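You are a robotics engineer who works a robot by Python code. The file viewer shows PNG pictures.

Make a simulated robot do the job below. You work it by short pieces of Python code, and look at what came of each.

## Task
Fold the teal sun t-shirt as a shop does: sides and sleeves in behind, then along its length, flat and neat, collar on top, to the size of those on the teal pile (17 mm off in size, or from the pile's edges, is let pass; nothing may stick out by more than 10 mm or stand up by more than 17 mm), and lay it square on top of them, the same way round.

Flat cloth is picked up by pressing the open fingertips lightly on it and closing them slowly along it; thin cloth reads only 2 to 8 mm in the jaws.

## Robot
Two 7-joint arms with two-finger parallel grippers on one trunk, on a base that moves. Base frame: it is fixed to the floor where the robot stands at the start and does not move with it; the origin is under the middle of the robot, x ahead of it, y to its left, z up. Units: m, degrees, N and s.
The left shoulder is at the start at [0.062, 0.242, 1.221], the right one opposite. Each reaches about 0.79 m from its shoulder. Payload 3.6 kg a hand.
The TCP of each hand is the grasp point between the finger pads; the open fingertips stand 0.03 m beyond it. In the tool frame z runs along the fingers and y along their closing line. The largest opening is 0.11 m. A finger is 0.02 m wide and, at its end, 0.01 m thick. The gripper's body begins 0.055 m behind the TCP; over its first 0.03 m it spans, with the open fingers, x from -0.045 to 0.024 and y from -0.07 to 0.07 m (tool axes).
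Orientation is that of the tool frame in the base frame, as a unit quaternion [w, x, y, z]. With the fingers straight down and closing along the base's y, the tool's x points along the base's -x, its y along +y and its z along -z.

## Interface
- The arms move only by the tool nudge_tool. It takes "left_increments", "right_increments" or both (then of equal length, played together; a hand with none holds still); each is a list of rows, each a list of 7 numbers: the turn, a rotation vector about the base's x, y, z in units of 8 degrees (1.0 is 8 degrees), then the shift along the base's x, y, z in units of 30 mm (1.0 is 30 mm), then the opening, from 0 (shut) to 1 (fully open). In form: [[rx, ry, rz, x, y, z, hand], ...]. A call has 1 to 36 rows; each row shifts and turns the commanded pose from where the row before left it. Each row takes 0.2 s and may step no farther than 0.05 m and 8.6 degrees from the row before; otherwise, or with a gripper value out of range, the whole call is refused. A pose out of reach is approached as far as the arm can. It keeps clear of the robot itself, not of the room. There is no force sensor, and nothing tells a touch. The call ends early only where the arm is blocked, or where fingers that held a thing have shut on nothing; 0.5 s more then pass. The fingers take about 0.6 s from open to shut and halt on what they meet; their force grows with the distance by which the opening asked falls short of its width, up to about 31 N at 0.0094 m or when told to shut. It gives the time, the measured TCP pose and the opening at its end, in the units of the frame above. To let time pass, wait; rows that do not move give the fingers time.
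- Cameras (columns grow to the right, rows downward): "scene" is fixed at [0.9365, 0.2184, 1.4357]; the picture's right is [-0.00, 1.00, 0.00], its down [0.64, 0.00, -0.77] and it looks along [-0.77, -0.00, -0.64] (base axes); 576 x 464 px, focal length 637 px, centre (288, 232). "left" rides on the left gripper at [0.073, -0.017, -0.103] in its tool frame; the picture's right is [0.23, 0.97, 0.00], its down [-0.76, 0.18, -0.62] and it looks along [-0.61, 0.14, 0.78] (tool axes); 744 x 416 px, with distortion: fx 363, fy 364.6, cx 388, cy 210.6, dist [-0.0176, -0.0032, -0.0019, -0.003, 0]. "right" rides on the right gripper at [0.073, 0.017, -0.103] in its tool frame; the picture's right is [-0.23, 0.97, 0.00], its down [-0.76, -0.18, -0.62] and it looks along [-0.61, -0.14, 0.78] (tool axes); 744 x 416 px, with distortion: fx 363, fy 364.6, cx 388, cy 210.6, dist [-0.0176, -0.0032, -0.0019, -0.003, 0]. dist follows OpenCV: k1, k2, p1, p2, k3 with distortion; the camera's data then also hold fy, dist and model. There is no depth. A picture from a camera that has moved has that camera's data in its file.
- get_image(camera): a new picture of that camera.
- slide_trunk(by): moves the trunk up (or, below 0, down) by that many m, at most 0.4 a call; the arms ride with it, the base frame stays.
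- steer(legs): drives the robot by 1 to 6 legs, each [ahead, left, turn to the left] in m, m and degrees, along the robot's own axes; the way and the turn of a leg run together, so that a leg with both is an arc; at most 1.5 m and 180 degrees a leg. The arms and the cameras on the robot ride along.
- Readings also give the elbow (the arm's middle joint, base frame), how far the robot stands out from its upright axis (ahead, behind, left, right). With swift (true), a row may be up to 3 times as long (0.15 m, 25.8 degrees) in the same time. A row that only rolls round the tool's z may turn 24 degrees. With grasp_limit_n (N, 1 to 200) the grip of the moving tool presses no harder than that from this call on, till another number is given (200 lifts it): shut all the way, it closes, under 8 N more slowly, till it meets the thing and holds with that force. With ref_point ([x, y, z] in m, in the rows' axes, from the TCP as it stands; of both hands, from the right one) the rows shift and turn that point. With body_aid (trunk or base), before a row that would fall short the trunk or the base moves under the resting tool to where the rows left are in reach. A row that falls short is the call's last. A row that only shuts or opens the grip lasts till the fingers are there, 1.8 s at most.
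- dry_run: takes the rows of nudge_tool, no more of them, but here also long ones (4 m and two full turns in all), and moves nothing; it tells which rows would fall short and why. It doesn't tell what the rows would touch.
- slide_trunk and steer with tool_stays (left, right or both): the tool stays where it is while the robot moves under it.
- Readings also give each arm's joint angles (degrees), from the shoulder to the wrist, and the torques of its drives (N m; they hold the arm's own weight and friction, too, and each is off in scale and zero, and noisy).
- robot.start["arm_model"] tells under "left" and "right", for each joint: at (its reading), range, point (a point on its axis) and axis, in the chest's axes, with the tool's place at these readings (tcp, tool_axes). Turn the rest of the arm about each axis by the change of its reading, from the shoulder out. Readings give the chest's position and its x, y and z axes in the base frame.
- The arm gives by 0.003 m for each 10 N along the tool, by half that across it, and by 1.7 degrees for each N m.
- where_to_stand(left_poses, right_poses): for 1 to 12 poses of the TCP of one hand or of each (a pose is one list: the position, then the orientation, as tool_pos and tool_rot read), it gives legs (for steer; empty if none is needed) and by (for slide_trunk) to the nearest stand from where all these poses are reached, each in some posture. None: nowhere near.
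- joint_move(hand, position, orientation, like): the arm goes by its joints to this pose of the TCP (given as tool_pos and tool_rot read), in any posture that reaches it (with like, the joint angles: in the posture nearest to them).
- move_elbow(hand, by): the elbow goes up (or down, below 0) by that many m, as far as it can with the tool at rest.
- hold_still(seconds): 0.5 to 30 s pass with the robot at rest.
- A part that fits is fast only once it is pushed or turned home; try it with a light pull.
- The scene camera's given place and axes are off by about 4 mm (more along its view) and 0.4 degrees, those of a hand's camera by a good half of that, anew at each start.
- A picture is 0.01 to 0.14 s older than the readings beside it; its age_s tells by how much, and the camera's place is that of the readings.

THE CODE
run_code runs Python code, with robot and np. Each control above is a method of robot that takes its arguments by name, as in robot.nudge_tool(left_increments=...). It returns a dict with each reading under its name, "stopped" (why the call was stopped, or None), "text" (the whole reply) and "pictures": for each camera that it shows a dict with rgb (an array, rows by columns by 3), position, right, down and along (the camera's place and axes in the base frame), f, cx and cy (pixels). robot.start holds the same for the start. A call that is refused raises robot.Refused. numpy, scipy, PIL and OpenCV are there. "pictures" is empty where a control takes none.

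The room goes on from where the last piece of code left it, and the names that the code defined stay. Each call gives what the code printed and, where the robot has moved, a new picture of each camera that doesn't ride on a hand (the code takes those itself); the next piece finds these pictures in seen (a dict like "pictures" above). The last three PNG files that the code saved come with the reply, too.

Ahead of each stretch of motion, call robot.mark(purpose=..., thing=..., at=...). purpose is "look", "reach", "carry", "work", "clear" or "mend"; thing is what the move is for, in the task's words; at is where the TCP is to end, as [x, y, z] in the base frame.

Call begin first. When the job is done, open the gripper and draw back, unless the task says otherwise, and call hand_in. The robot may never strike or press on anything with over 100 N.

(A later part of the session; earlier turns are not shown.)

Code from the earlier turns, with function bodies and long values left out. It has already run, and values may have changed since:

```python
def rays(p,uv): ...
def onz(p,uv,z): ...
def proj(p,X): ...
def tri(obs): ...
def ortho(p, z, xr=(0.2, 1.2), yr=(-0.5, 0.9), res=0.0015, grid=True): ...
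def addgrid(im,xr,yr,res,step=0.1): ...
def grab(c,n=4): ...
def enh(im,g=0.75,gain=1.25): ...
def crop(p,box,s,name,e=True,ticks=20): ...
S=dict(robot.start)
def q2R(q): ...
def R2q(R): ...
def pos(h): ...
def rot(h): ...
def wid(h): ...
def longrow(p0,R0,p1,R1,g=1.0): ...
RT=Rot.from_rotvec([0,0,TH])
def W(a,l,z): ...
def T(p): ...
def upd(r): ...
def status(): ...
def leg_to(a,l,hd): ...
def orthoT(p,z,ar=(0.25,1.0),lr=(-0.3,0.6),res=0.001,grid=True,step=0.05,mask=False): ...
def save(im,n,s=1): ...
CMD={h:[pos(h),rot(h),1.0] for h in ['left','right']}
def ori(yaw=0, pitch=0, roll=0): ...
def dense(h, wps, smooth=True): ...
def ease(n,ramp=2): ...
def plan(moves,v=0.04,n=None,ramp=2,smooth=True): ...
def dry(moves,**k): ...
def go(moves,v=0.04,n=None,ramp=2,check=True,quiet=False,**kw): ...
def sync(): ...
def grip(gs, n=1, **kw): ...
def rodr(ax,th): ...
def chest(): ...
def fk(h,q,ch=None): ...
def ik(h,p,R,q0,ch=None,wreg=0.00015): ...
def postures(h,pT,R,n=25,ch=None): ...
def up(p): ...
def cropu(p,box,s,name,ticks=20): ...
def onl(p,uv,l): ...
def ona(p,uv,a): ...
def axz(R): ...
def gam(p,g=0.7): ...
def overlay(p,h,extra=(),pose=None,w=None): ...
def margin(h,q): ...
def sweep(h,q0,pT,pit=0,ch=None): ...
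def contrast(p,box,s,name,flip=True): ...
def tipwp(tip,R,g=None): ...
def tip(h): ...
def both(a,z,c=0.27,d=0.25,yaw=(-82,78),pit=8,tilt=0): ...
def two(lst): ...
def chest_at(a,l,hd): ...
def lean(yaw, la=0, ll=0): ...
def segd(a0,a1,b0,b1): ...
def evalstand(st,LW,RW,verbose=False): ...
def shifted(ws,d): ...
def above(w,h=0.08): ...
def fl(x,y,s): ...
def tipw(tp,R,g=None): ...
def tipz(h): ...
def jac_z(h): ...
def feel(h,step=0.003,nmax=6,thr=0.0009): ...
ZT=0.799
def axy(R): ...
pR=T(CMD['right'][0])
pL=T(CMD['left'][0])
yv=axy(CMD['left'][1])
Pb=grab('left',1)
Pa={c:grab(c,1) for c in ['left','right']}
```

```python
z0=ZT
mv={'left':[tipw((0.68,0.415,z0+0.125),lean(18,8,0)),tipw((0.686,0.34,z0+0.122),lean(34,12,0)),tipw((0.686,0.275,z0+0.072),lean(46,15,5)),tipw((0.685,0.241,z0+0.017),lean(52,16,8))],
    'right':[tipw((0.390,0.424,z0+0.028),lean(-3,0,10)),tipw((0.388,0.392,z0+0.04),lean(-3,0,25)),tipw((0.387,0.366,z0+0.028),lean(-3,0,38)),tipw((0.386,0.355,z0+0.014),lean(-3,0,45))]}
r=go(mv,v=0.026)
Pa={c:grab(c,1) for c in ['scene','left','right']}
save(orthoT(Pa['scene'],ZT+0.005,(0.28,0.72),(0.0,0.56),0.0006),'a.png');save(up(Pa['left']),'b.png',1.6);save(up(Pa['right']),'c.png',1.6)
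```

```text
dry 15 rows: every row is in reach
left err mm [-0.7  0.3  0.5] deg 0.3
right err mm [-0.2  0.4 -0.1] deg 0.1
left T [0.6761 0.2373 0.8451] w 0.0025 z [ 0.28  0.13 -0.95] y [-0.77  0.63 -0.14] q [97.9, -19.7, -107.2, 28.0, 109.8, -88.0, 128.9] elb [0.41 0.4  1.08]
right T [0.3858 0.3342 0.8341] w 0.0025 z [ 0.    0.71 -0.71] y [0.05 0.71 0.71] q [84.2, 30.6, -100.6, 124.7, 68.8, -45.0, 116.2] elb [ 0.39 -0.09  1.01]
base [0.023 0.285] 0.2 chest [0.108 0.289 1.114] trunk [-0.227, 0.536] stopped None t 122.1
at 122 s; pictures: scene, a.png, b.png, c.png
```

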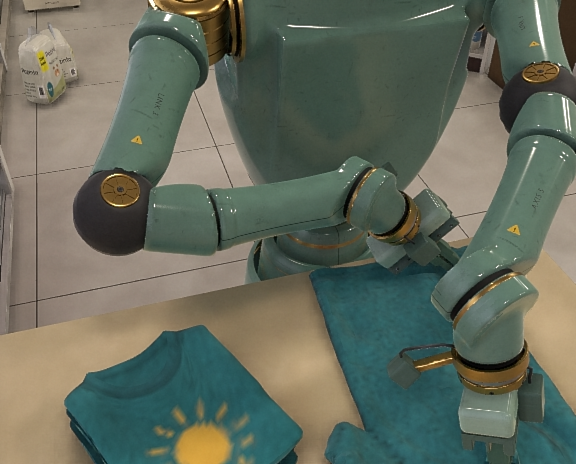

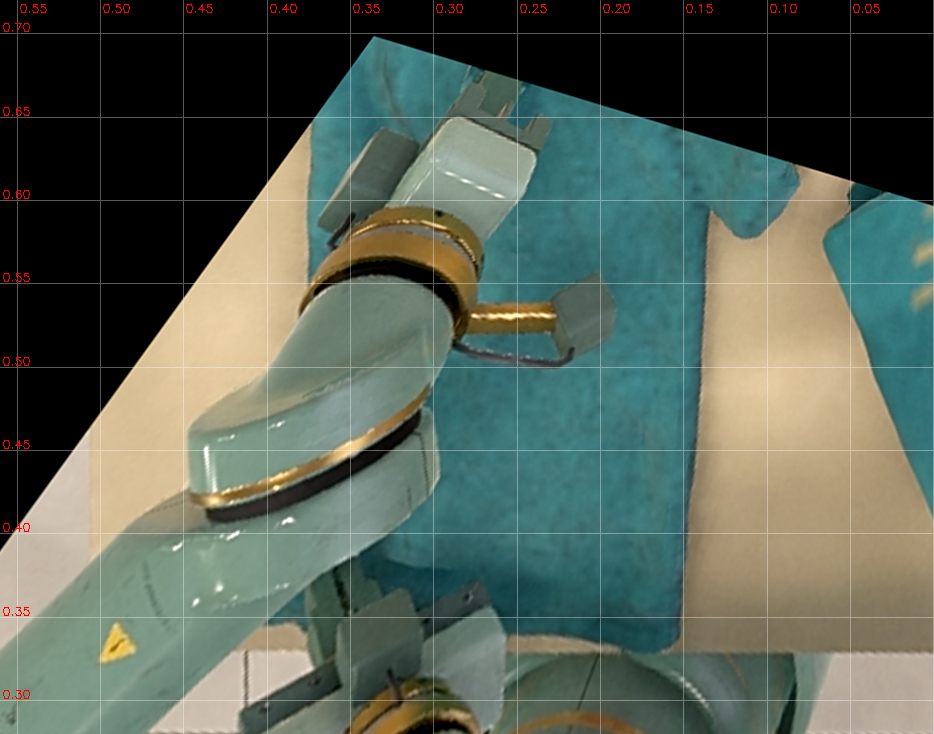

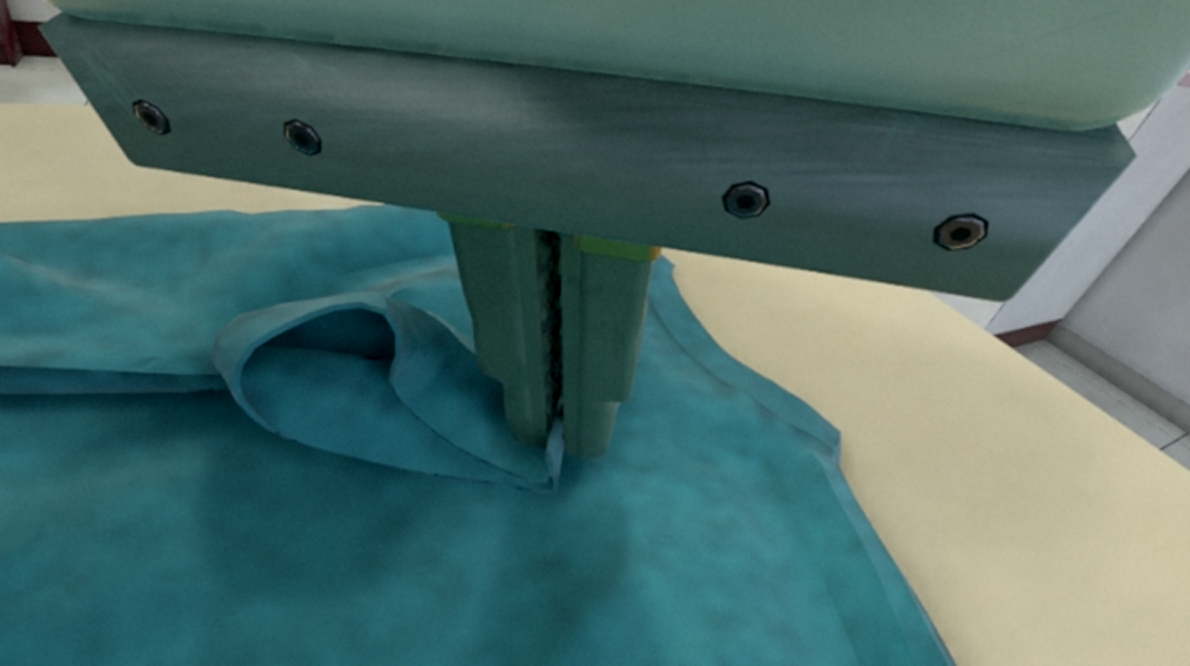

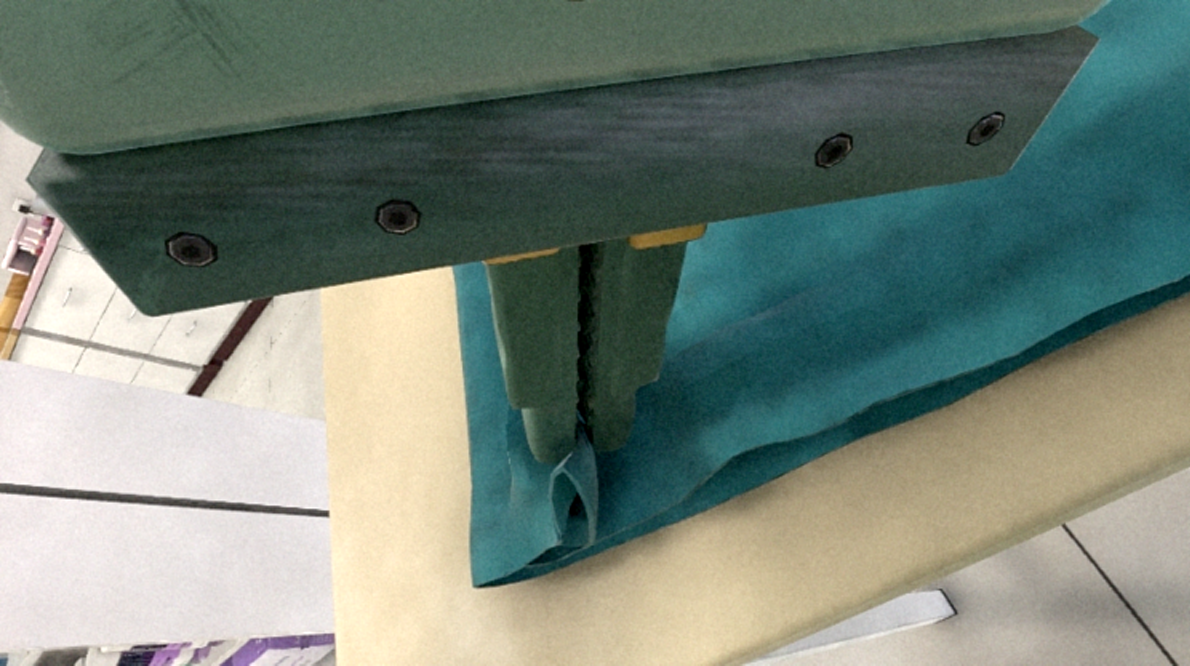

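```python
robot.mark(purpose='clear',thing='left side and sleeve of the teal sun t-shirt',at=W(0.52,0.36,1.03).tolist())
pL=T(CMD['left'][0]);pR=T(CMD['right'][0])
r=go({'left':[(pL+[0,0,0.001],None,0.16)],'right':[(pR+[0,-0.003,0.005],None,0.16)]},n=2,ramp=0,check=False,quiet=True)
pL=T(CMD['left'][0]);pR=T(CMD['right'][0])
mv={'left':[(pL-0.04*axz(CMD['left'][1]),None,0.2),((0.60,0.31,0.97),lean(20,5,0),0.6),((0.51,0.36,1.03),ori(-5,-8),1.0)],
    'right':[(pR-0.04*axz(CMD['right'][1])+[0,-0.005,0],None,0.2),((0.42,0.20,0.96),lean(0,0,15),0.6),((0.53,0.10,1.0),ori(5,-5),1.0)]}
r=go(mv,v=0.046)
P14={c:grab(c,3) for c in ['scene','left','right']}
save(orthoT(P14['scene'],ZT+0.005,(0.28,0.72),(0.0,0.56),0.0006),'a.png');save(up(P14['left']),'b.png',1.8);save(up(P14['right']),'c.png',1.6)
```

```text
dry 11 rows: every row is in reach
left err mm [-0.  -0.   0.7] deg 0.2
right err mm [-0.9  0.   0.2] deg 0.4
left T [0.51   0.36   1.0307] w 0.1099 z [-0.14  0.01 -0.99] y [ 0.08  1.   -0.  ] q [119.4, 21.6, -92.2, 92.2, 153.4, -119.0, 106.8] elb [0.41 0.62 1.19]
right T [0.5291 0.1    1.0002] w 0.1095 z [-0.09 -0.01 -1.  ] y [-0.09  1.    0.  ] q [127.6, 38.9, -109.0, 100.3, 146.0, -105.6, 85.5] elb [ 0.37 -0.13  1.21]
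base [0.023 0.285] 0.2 chest [0.108 0.289 1.114] trunk [-0.227, 0.536] stopped None t 125.5
at 125 s; pictures: scene, a.png, b.png, c.png
```

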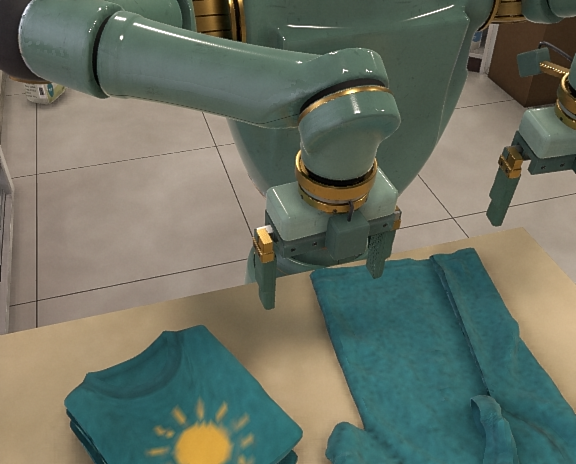

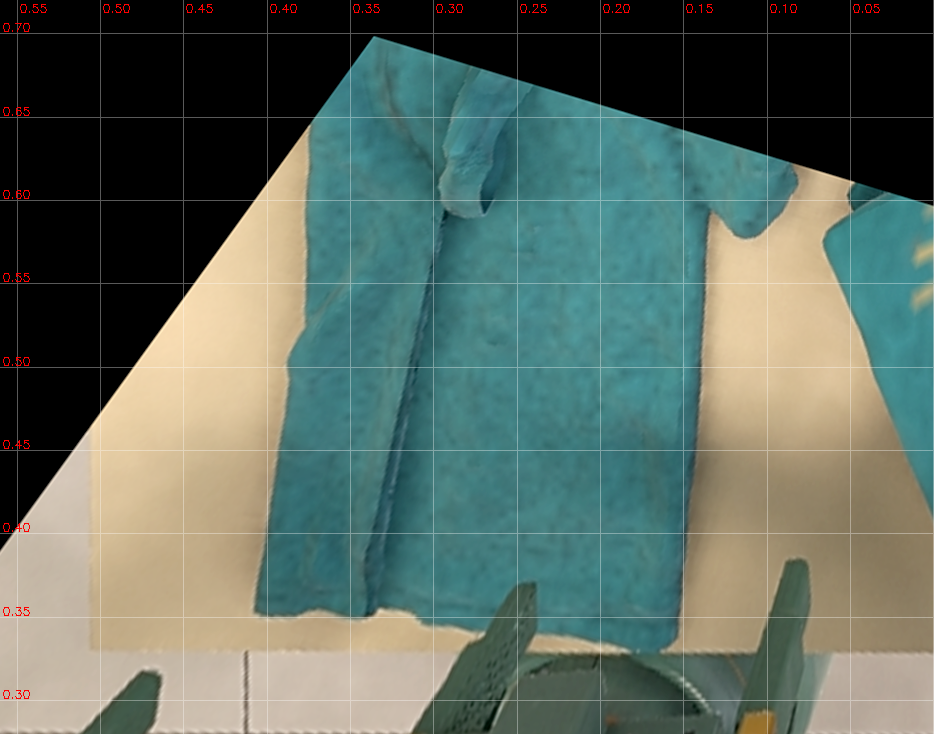

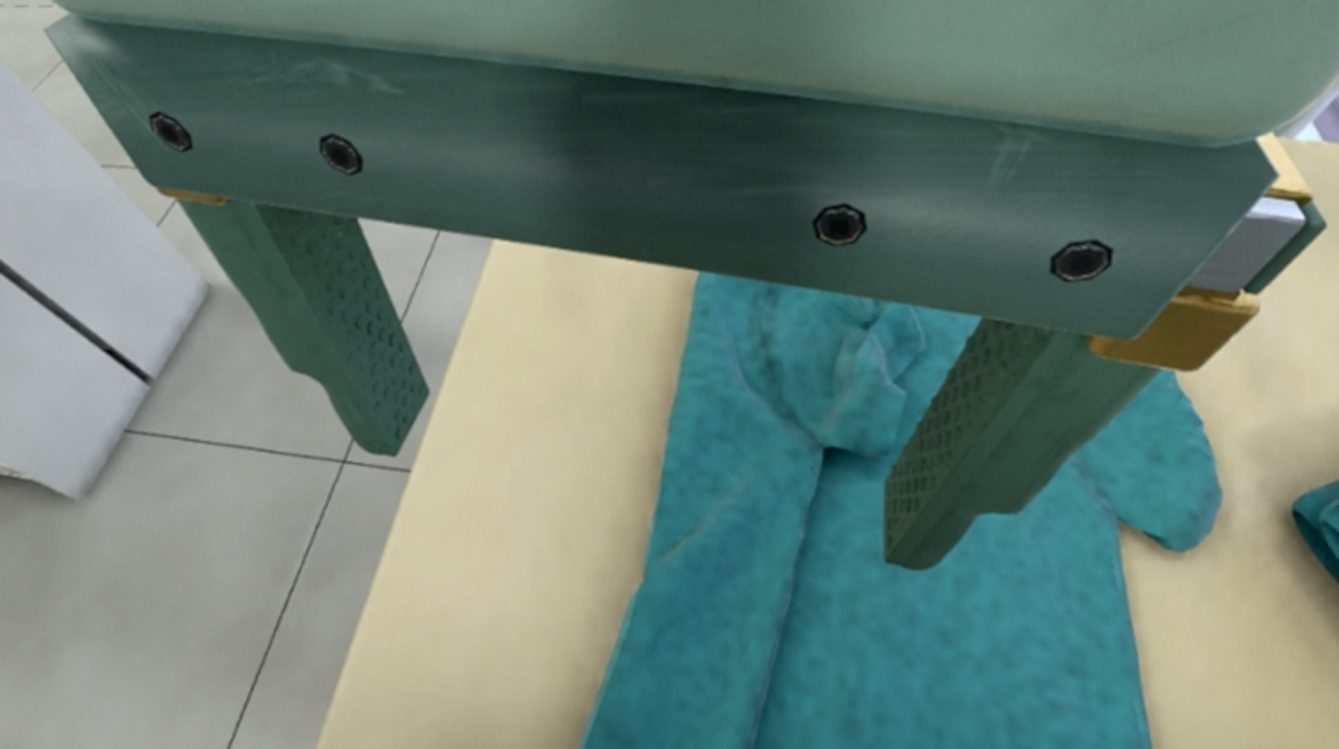

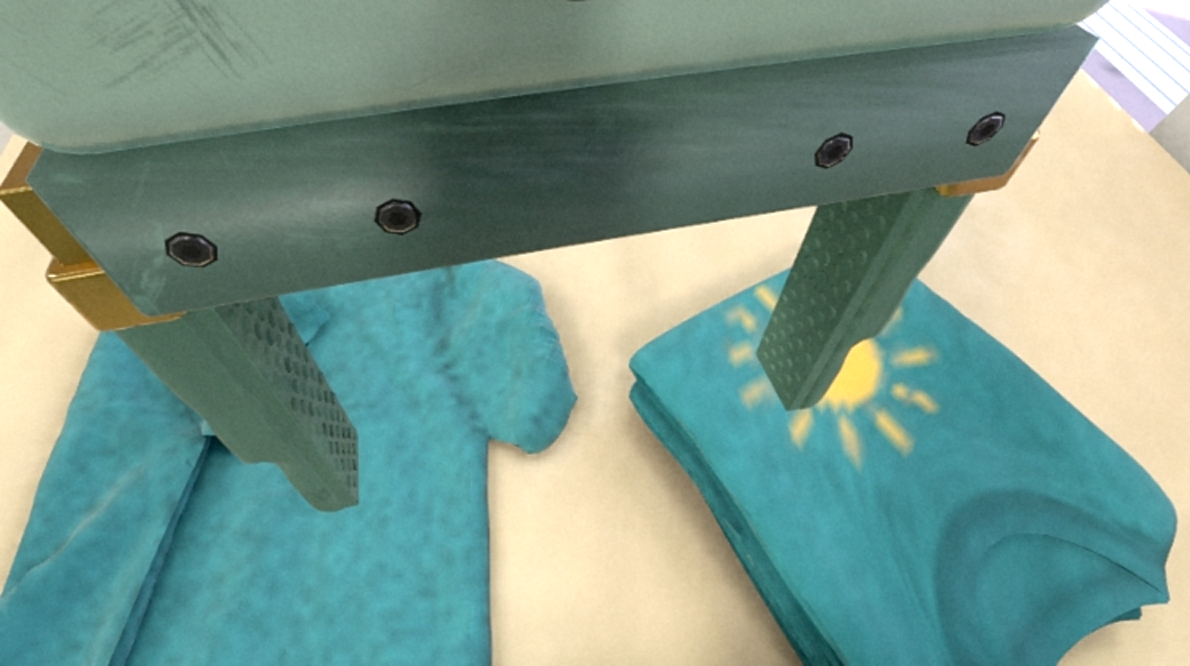

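```python
save(np.hstack([orthoT(P14[c],ZT+0.008,(0.42,0.78),(0.03,0.45),0.0006) for c in ['left','right']]),'c.png')
robot.mark(purpose='reach',thing='right side and sleeve of the teal sun t-shirt',at=W(0.68,0.10,0.88).tolist())
r=go({'left':[((0.41,0.24,0.97),lean(-3),0.7),tipw((0.372,0.152,0.85),lean(-3),0.42)],
      'right':[((0.63,0.09,0.96),lean(-5,4,0),0.7),tipw((0.682,0.10,0.865),lean(-8,6,0),0.45)]},v=0.046)
P15={c:grab(c,3) for c in ['scene','left','right']}
save(np.hstack([up(P15['left']),up(P15['right'])]),'a.png')
save(np.hstack([orthoT(P15['left'],0.805,(0.30,0.50),(0.08,0.28),0.0003,step=0.02),orthoT(P15['right'],0.812,(0.59,0.79),(0.02,0.22),0.0003,step=0.02)]),'b.png')
```

```text
dry 9 rows: every row is in reach
left err mm [-0.3  0.3  0.1] deg 0.2
right err mm [-0.   0.  -0.7] deg 0.5
left T [0.3717 0.1523 0.8801] w 0.0458 z [ 0.  0. -1.] y [0.05 1.   0.  ] q [106.5, -13.3, -99.9, 93.9, 121.4, -94.5, 132.1] elb [0.42 0.43 1.12]
right T [0.6788 0.1    0.8941] w 0.0495 z [ 0.1 -0.  -1. ] y [0.13 0.99 0.01] q [108.5, 25.0, -106.2, 66.1, 123.1, -89.7, 74.5] elb [ 0.42 -0.06  1.13]
base [0.023 0.285] 0.2 chest [0.108 0.289 1.114] trunk [-0.227, 0.536] stopped None t 127.8
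at 128 s; pictures: scene, c.png, a.png, b.png
```

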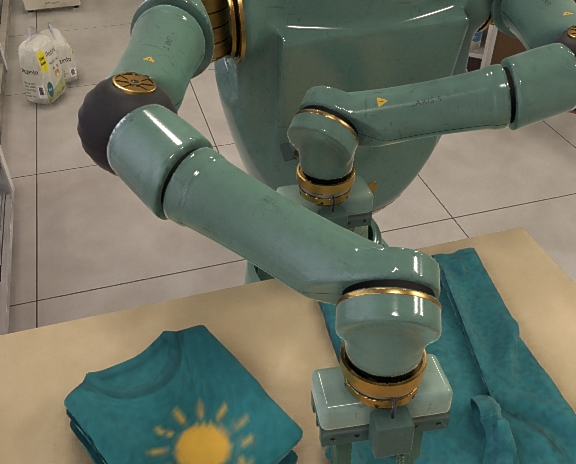

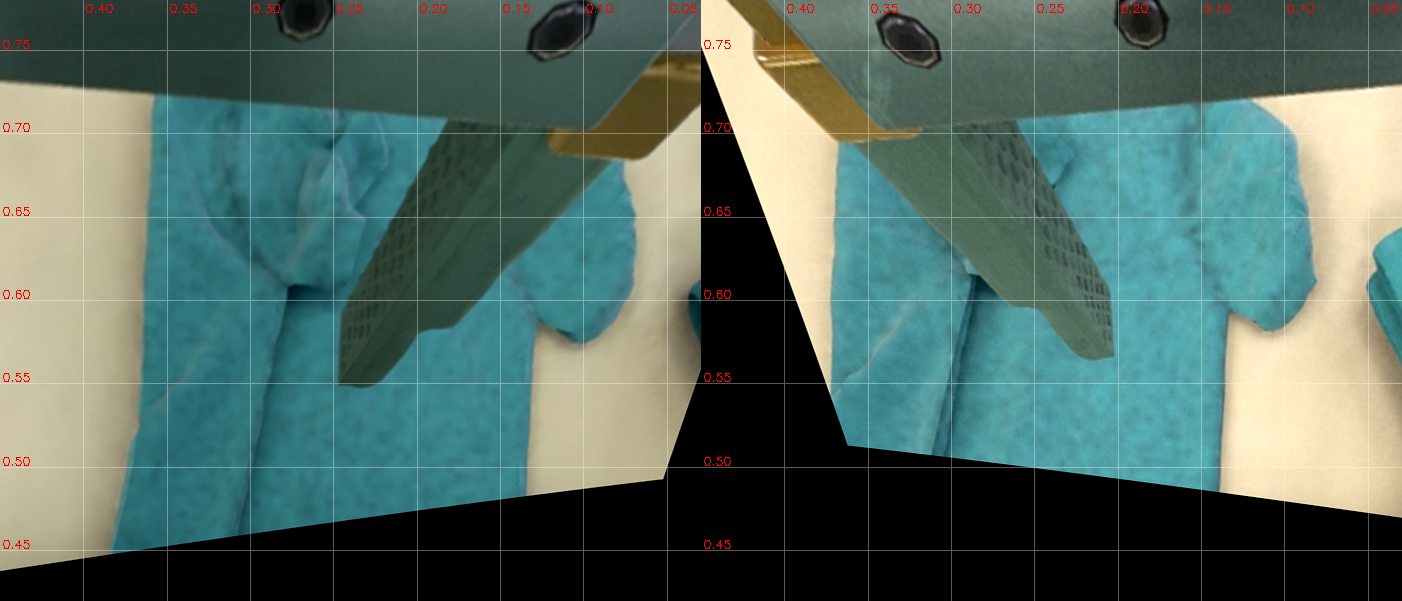

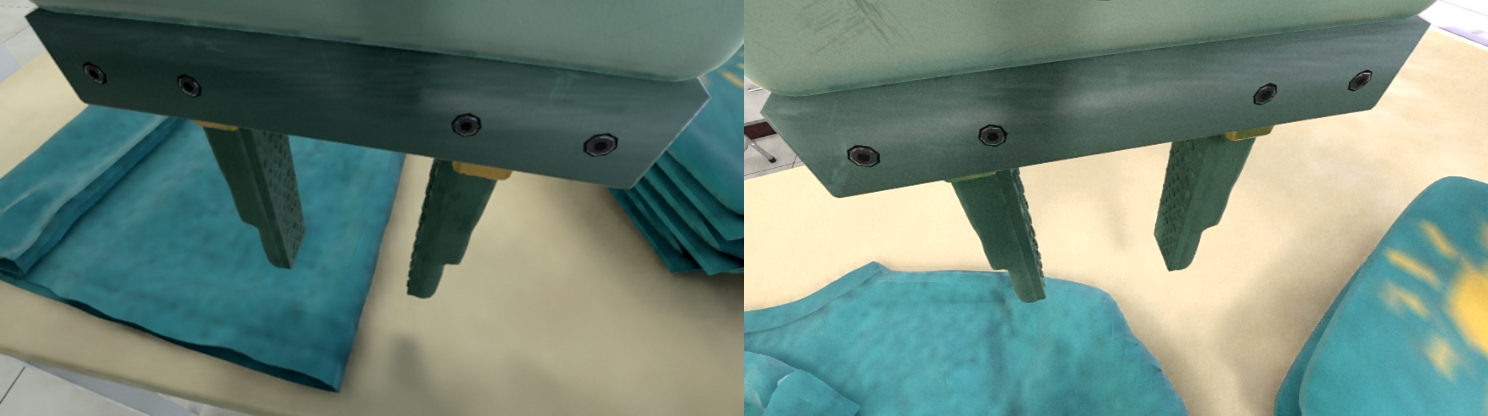

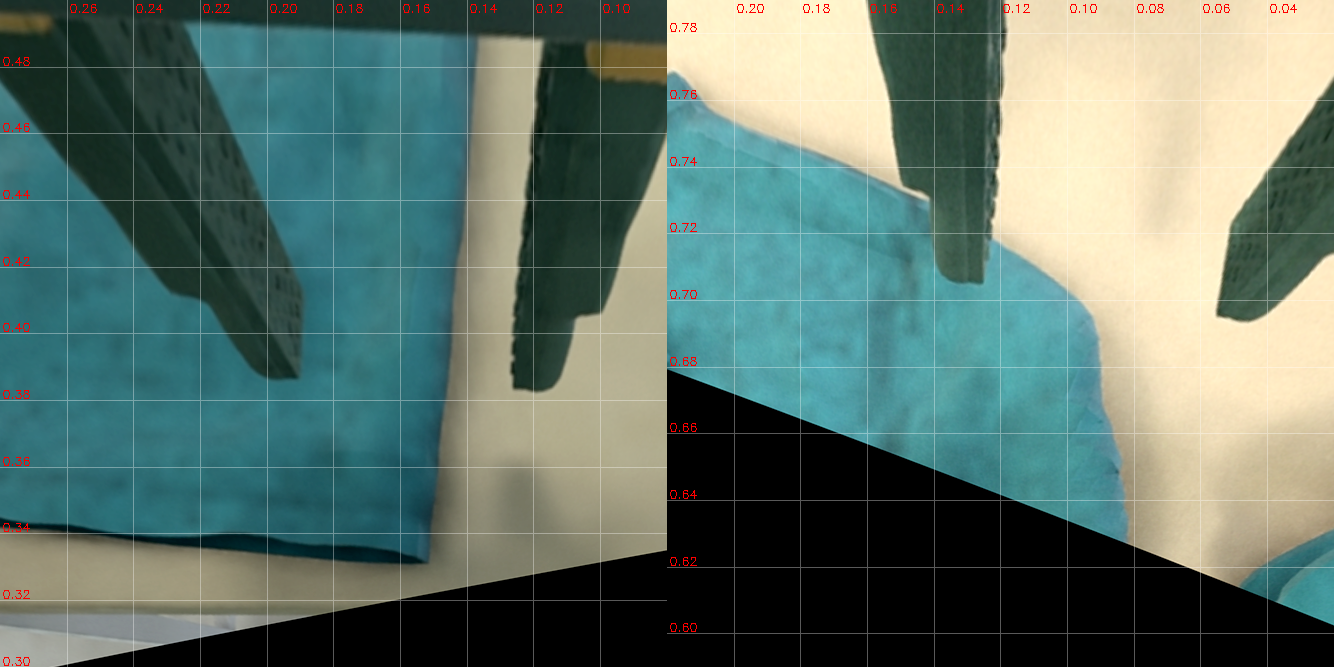

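```python
def feel2(hs,step=0.003,nmax=5,Fthr=3.0):
    t0={h:np.array(S[h+'_joint torques']) for h in hs};J={h:jac_z(h) for h in hs};e0={h:pos(h)[2]-CMD[h][0][2] for h in hs};hs=list(hs)
    for i in range(nmax):
        go({h:[(T(CMD[h][0])-[0,0,step],)] for h in hs},n=1,check=False,quiet=True)
        for h in list(hs):
            e=pos(h)[2]-CMD[h][0][2];F=-(np.array(S[h+'_joint torques'])-t0[h])@J[h]/(J[h]@J[h])
            print(h,'tip z',round(tipz(h)[2],4),'err mm',round(e*1000,1),round(e0[h]*1000,1),'F',round(F,1))
            if F>Fthr and e-e0[h]>0.0004 or e-e0[h]>0.0018: hs.remove(h)
        if not hs:break
r=go({'left':[tipw((0.365,0.1555,0.807),lean(-3),0.39)],'right':[tipw((0.679,0.097,0.810),lean(-6,6,0),0.39)]},v=0.02,ramp=1)
feel2(['left','right'],0.003,4)
Pa={c:grab(c,2) for c in ['left','right']}
cropu(gam(Pa['left']),(280,40,550,270),3,'a.png');cropu(gam(Pa['right']),(250,20,520,250),3,'b.png')
```

```text
dry 4 rows: every row is in reach
left err mm [-0.1 -0.5  0.5] deg 0.2
right err mm [-0.6  0.  -0.8] deg 0.2
left T [0.3649 0.155  0.8375] w 0.0428 z [-0. -0. -1.] y [ 0.05  1.   -0.  ] q [101.8, -13.7, -104.0, 94.1, 114.9, -91.0, 132.2] elb [0.42 0.43 1.1 ]
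right T [0.6753 0.097  0.839 ] w 0.0435 z [ 0.11 -0.   -0.99] y [0.11 0.99 0.01] q [102.5, 25.3, -106.2, 65.9, 116.3, -83.4, 71.4] elb [ 0.42 -0.06  1.1 ]
base [0.023 0.285] 0.2 chest [0.108 0.289 1.114] trunk [-0.227, 0.536] stopped None t 129.0
left tip z 0.8051 err mm 1.1 0.5 F 1.1
right tip z 0.8063 err mm -0.7 -0.8 F -0.9
left tip z 0.804 err mm 3.0 0.5 F 5.6
right tip z 0.8036 err mm -0.4 -0.8 F 0.9
right tip z 0.8011 err mm 0.1 -0.8 F 1.2
right tip z 0.8005 err mm 2.5 -0.8 F 8.9
at 131 s; pictures: scene, a.png, b.png
```

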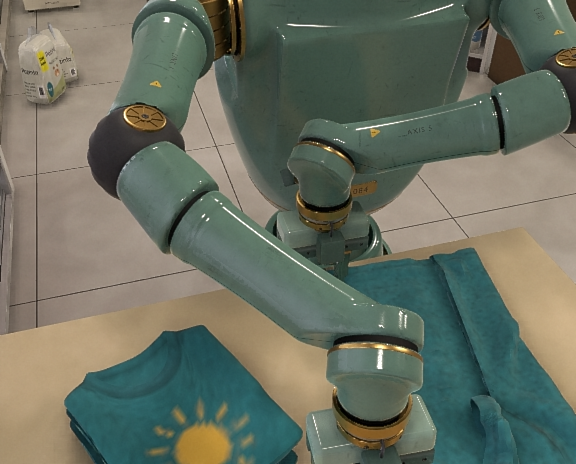

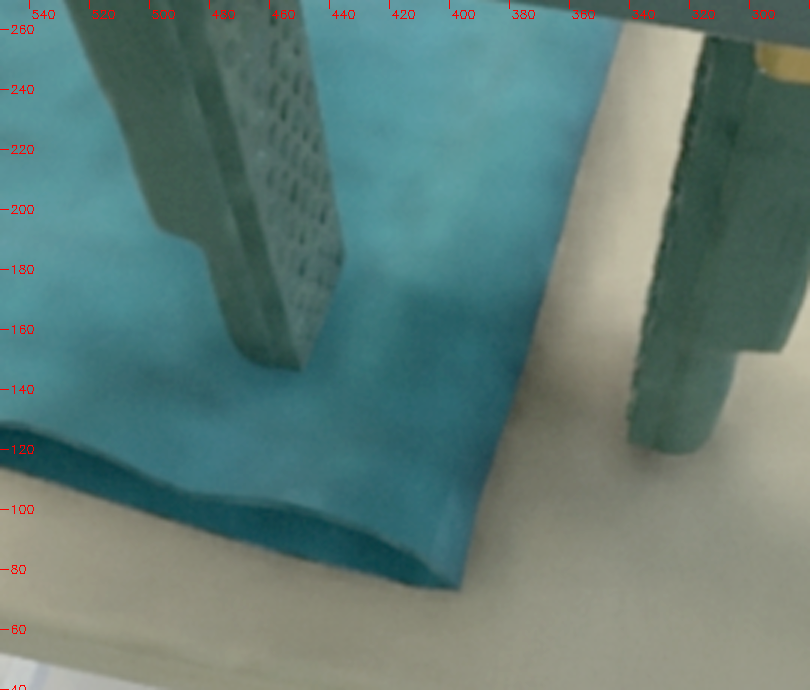

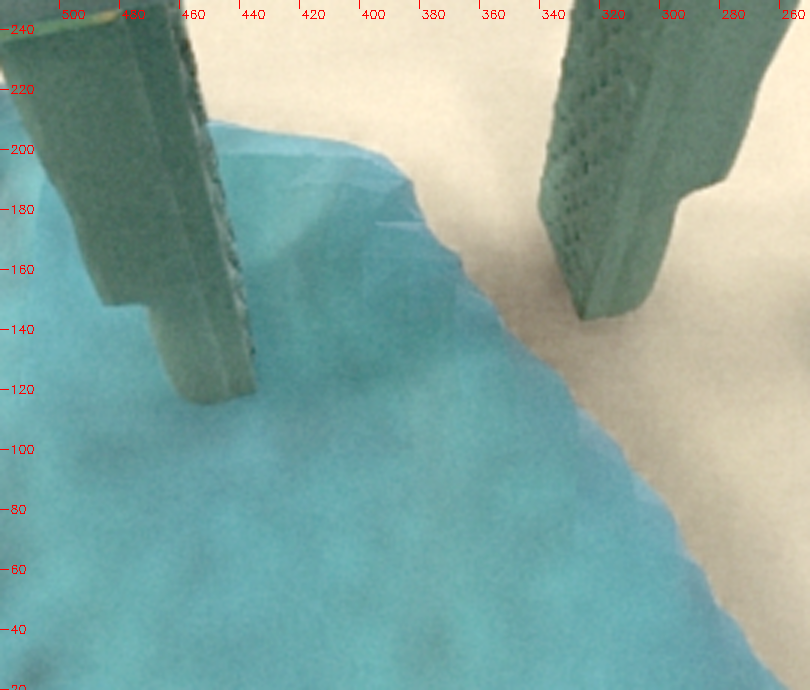

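```python
mv={h:[(T(CMD[h][0])+0.0195*axy(CMD[h][1])+[0,0,0.0018],None,0.0)] for h in ['left','right']}
r=go(mv,n=5,ramp=0,check=False,quiet=True)
grip({'left':0.0,'right':0.0})
print(tipz('left'),tipz('right'))
assert min(wid('left'),wid('right'))>0.0015
zl=0.802
mv={'left':[tipw((0.367,0.189,zl+0.028),lean(-3,0,-10)),tipw((0.369,0.222,zl+0.041),lean(-3,0,-25)),tipw((0.370,0.252,zl+0.029),lean(-3,0,-38)),tipw((0.371,0.266,zl+0.014),lean(-3,0,-45))],
    'right':[tipw((0.682,0.135,z0+0.045),lean(-5,10,-5)),tipw((0.685,0.185,z0+0.067),lean(-4,14,-14)),tipw((0.687,0.23,z0+0.052),lean(-3,19,-23)),tipw((0.688,0.252,z0+0.028),lean(-3,23,-28))]}
robot.mark(purpose='work',thing='right side and sleeve of the teal sun t-shirt',at=W(*mv['right'][-1][0]).tolist())
r=go(mv,v=0.026)
Pa={c:grab(c,1) for c in ['scene','left','right']}
save(orthoT(Pa['scene'],ZT+0.005,(0.28,0.72),(0.0,0.56),0.0006),'a.png');save(up(Pa['left']),'b.png',1.6);save(up(Pa['right']),'c.png',1.6)
```

```text
grip {'left': 0.0028, 'right': 0.0039} None
[0.36566876 0.17498097 0.80430012] [0.68066729 0.1162903  0.80116204]
dry 13 rows: every row is in reach
left err mm [-0.2  0.8  0.3] deg 0.3
right err mm [-0.1  0.7 -0. ] deg 0.2
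left T [0.3708 0.288  0.8375] w 0.0025 z [-0.   -0.71 -0.71] y [ 0.05  0.7  -0.71] q [75.5, 40.2, -92.4, 131.4, 72.9, -51.2, 103.1] elb [0.35 0.71 0.99]
right T [0.6773 0.2659 0.8518] w 0.0039 z [ 0.35 -0.44 -0.83] y [ 0.13  0.9  -0.42] q [102.7, -13.4, -119.1, 43.6, 108.8, -98.5, 94.8] elb [0.42 0.15 1.1 ]
base [0.023 0.285] 0.2 chest [0.108 0.289 1.114] trunk [-0.227, 0.536] stopped None t 136.0
at 136 s; pictures: scene, a.png, b.png, c.png
```

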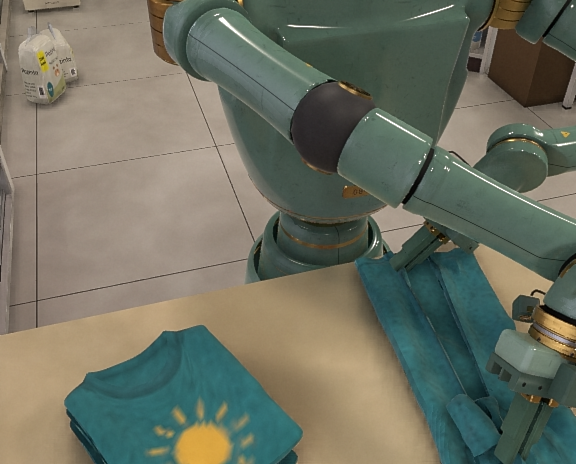

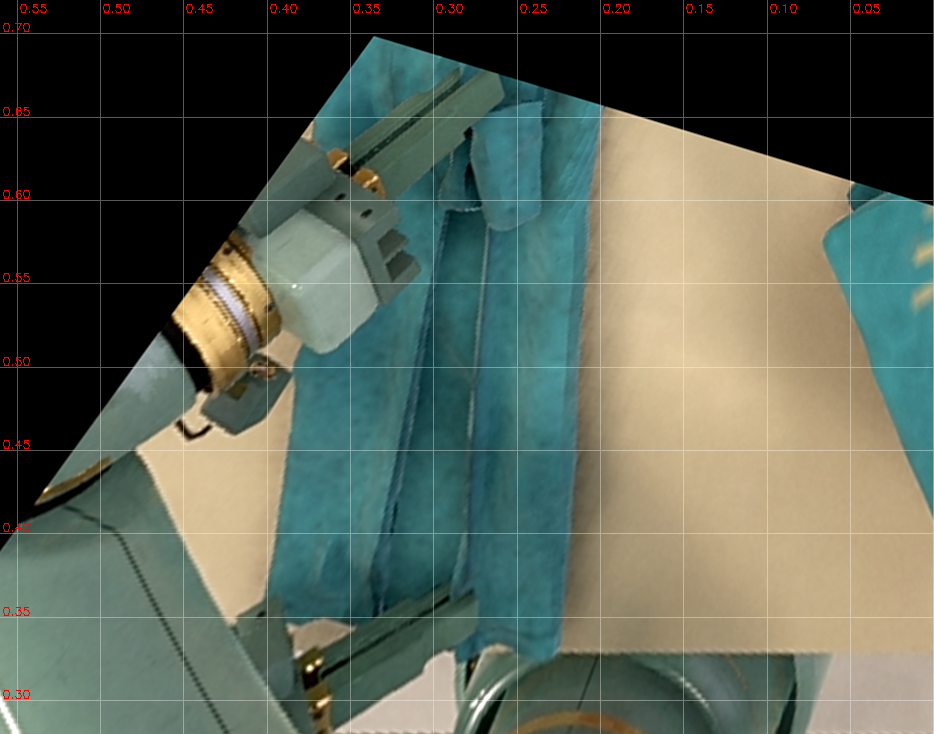

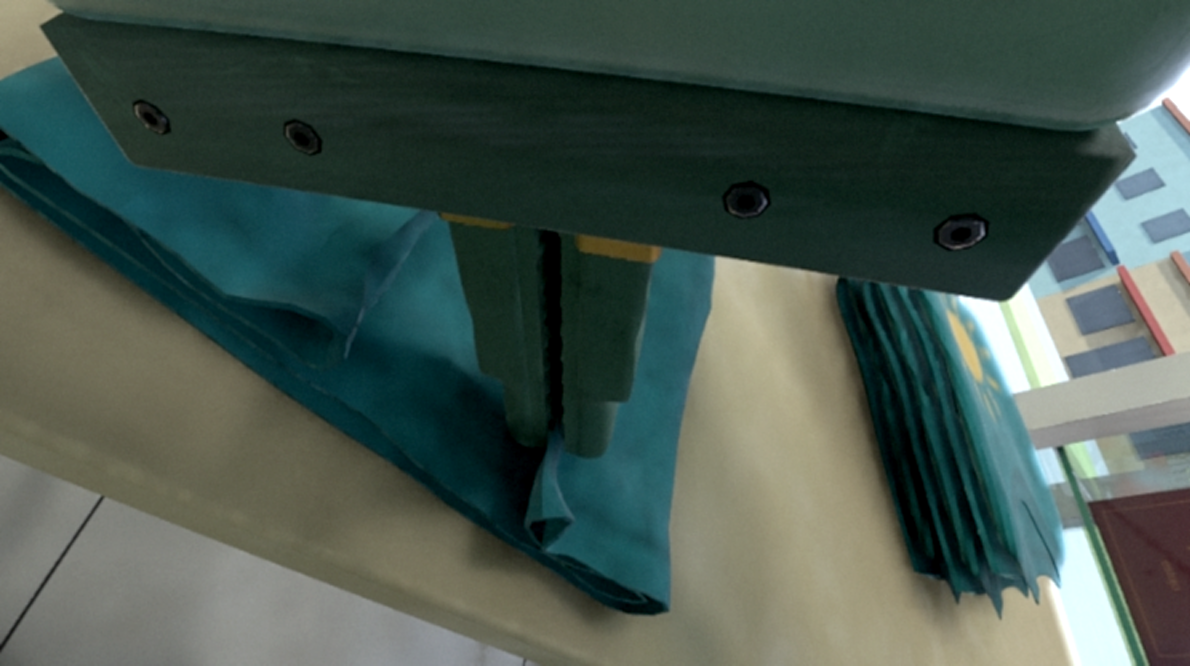

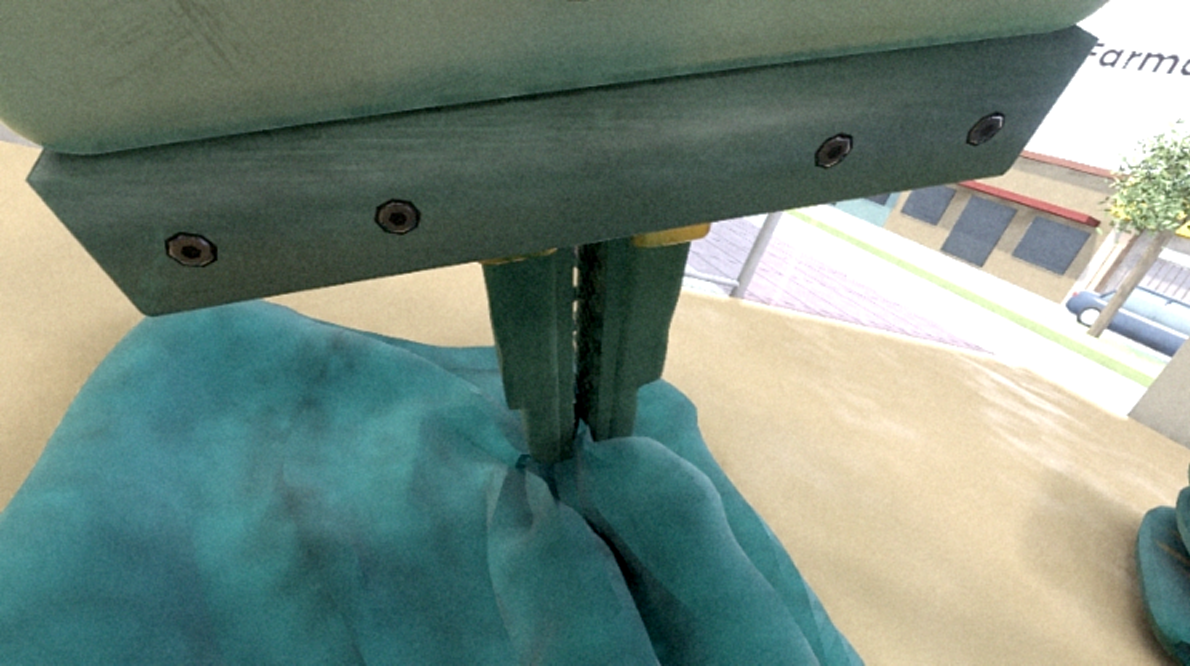

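```python
robot.mark(purpose='clear',thing='right side and sleeve of the teal sun t-shirt',at=W(0.61,0.22,0.97).tolist())
pL=T(CMD['left'][0]);pR=T(CMD['right'][0])
r=go({'left':[(pL+[0,0.003,0.005],None,0.16)],'right':[(pR+[0,0.002,0.004],None,0.18)]},n=2,ramp=0,check=False,quiet=True)
pL=T(CMD['left'][0]);pR=T(CMD['right'][0])
mv={'left':[(pL-0.04*axz(CMD['left'][1])+[0,0.005,0],None,0.2),((0.46,0.42,0.95),lean(-20,0,-20),0.6),((0.60,0.45,0.98),lean(-55,5,-5),1.0)],
    'right':[(pR-0.04*axz(CMD['right'][1]),None,0.25),((0.635,0.26,0.94),lean(0,10,-10),0.6),((0.61,0.215,0.97),lean(10,0,0),1.0)]}
r=go(mv,v=0.046)
P16={c:grab(c,3) for c in ['scene','left','right']}
save(orthoT(P16['scene'],ZT+0.005,(0.28,0.72),(0.0,0.56),0.0006),'a.png');save(up(P16['left']),'b.png',1.8);save(up(P16['right']),'c.png',1.8)
```

```text
dry 12 rows: every row is in reach
left err mm [0.  0.3 1.1] deg 0.2
right err mm [-0.3  0.2 -0.2] deg 0.2
left T [0.6    0.4503 0.9811] w 0.1097 z [ 0.09 -0.09 -0.99] y [0.82 0.57 0.02] q [109.4, 34.9, -88.7, 90.1, 128.3, -106.8, 34.2] elb [0.4  0.69 1.14]
right T [0.6097 0.2152 0.9698] w 0.1097 z [ 0. -0. -1.] y [-0.18  0.98 -0.  ] q [114.1, 16.5, -98.6, 75.0, 135.3, -106.1, 81.0] elb [ 0.43 -0.01  1.17]
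base [0.023 0.285] 0.2 chest [0.108 0.289 1.114] trunk [-0.227, 0.536] stopped None t 140.2
at 140 s; pictures: scene, a.png, b.png, c.png
```

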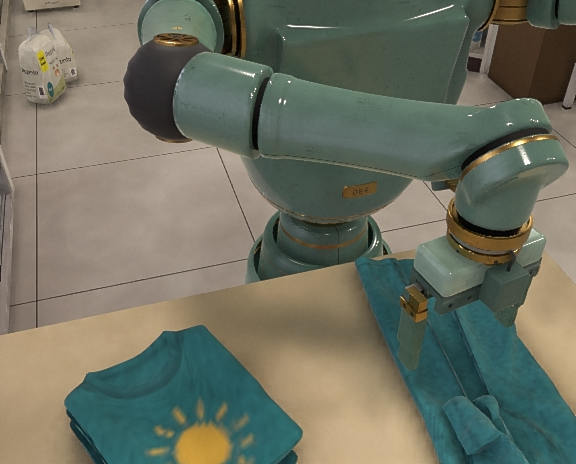

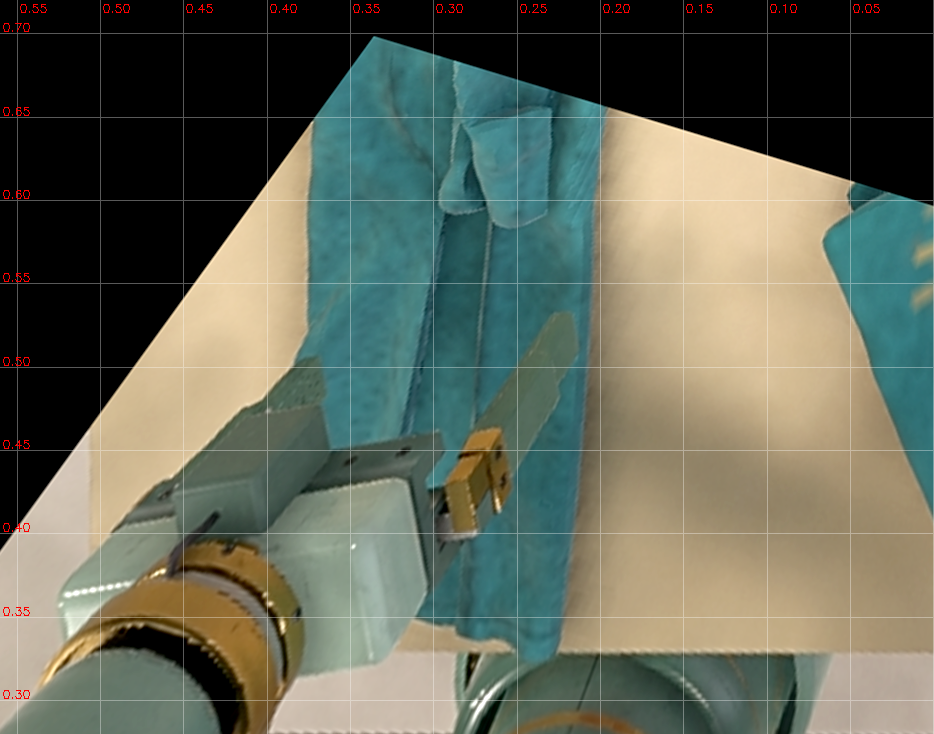

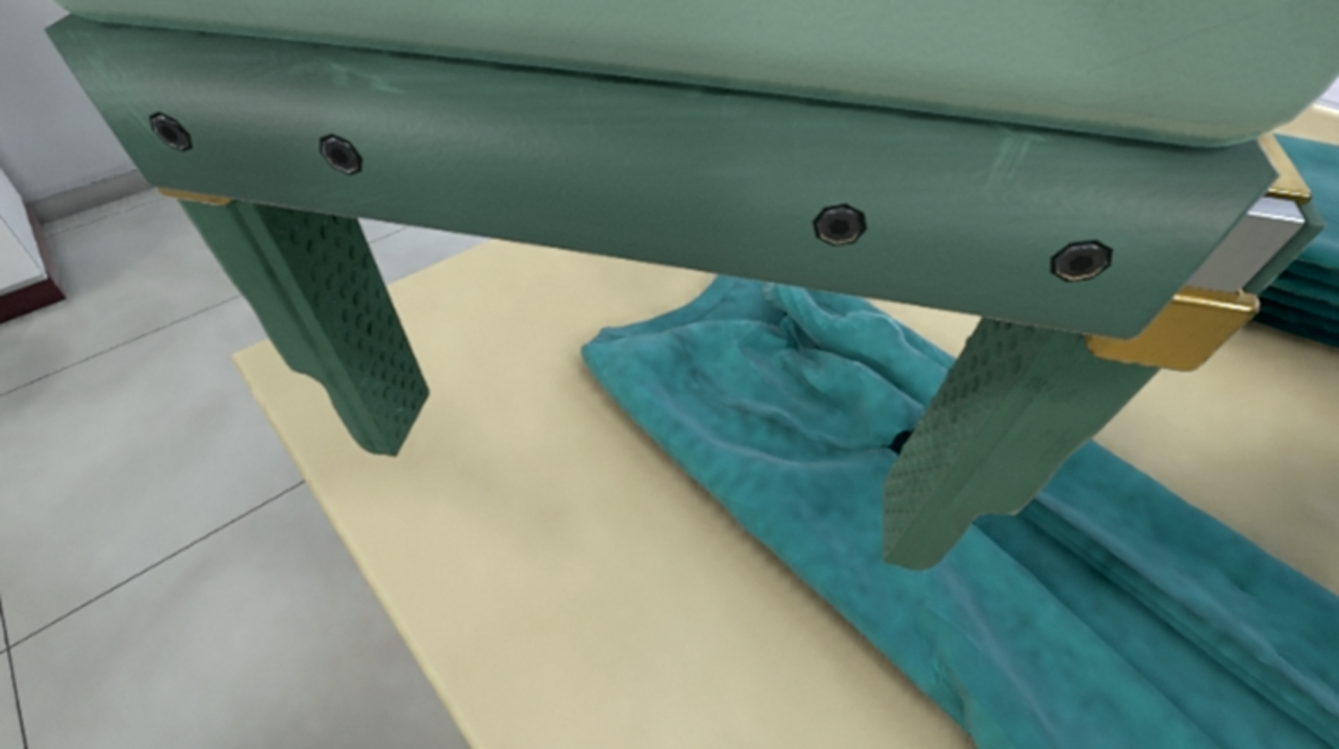

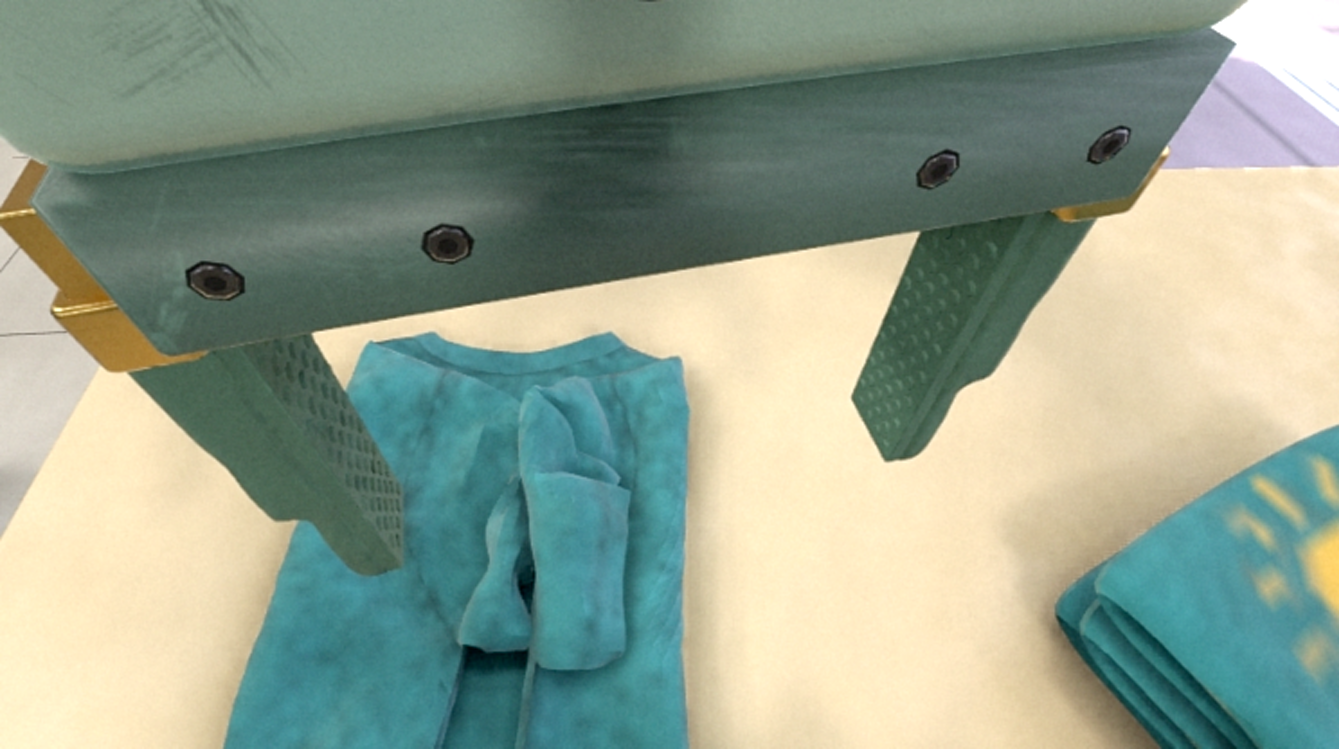

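```python
P16['right']=grab('right',6);P16['left']=grab('left',6);P16['scene']=grab('scene',6)
cropu(P16['right'],(350,30,530,240),5,'a.png')
cropu(P16['left'],(215,140,430,275),5,'b.png')
crop(P16['scene'],(420,380,540,464),9,'c.png')
```

```text
at 140 s; pictures: a.png, b.png, c.png
```

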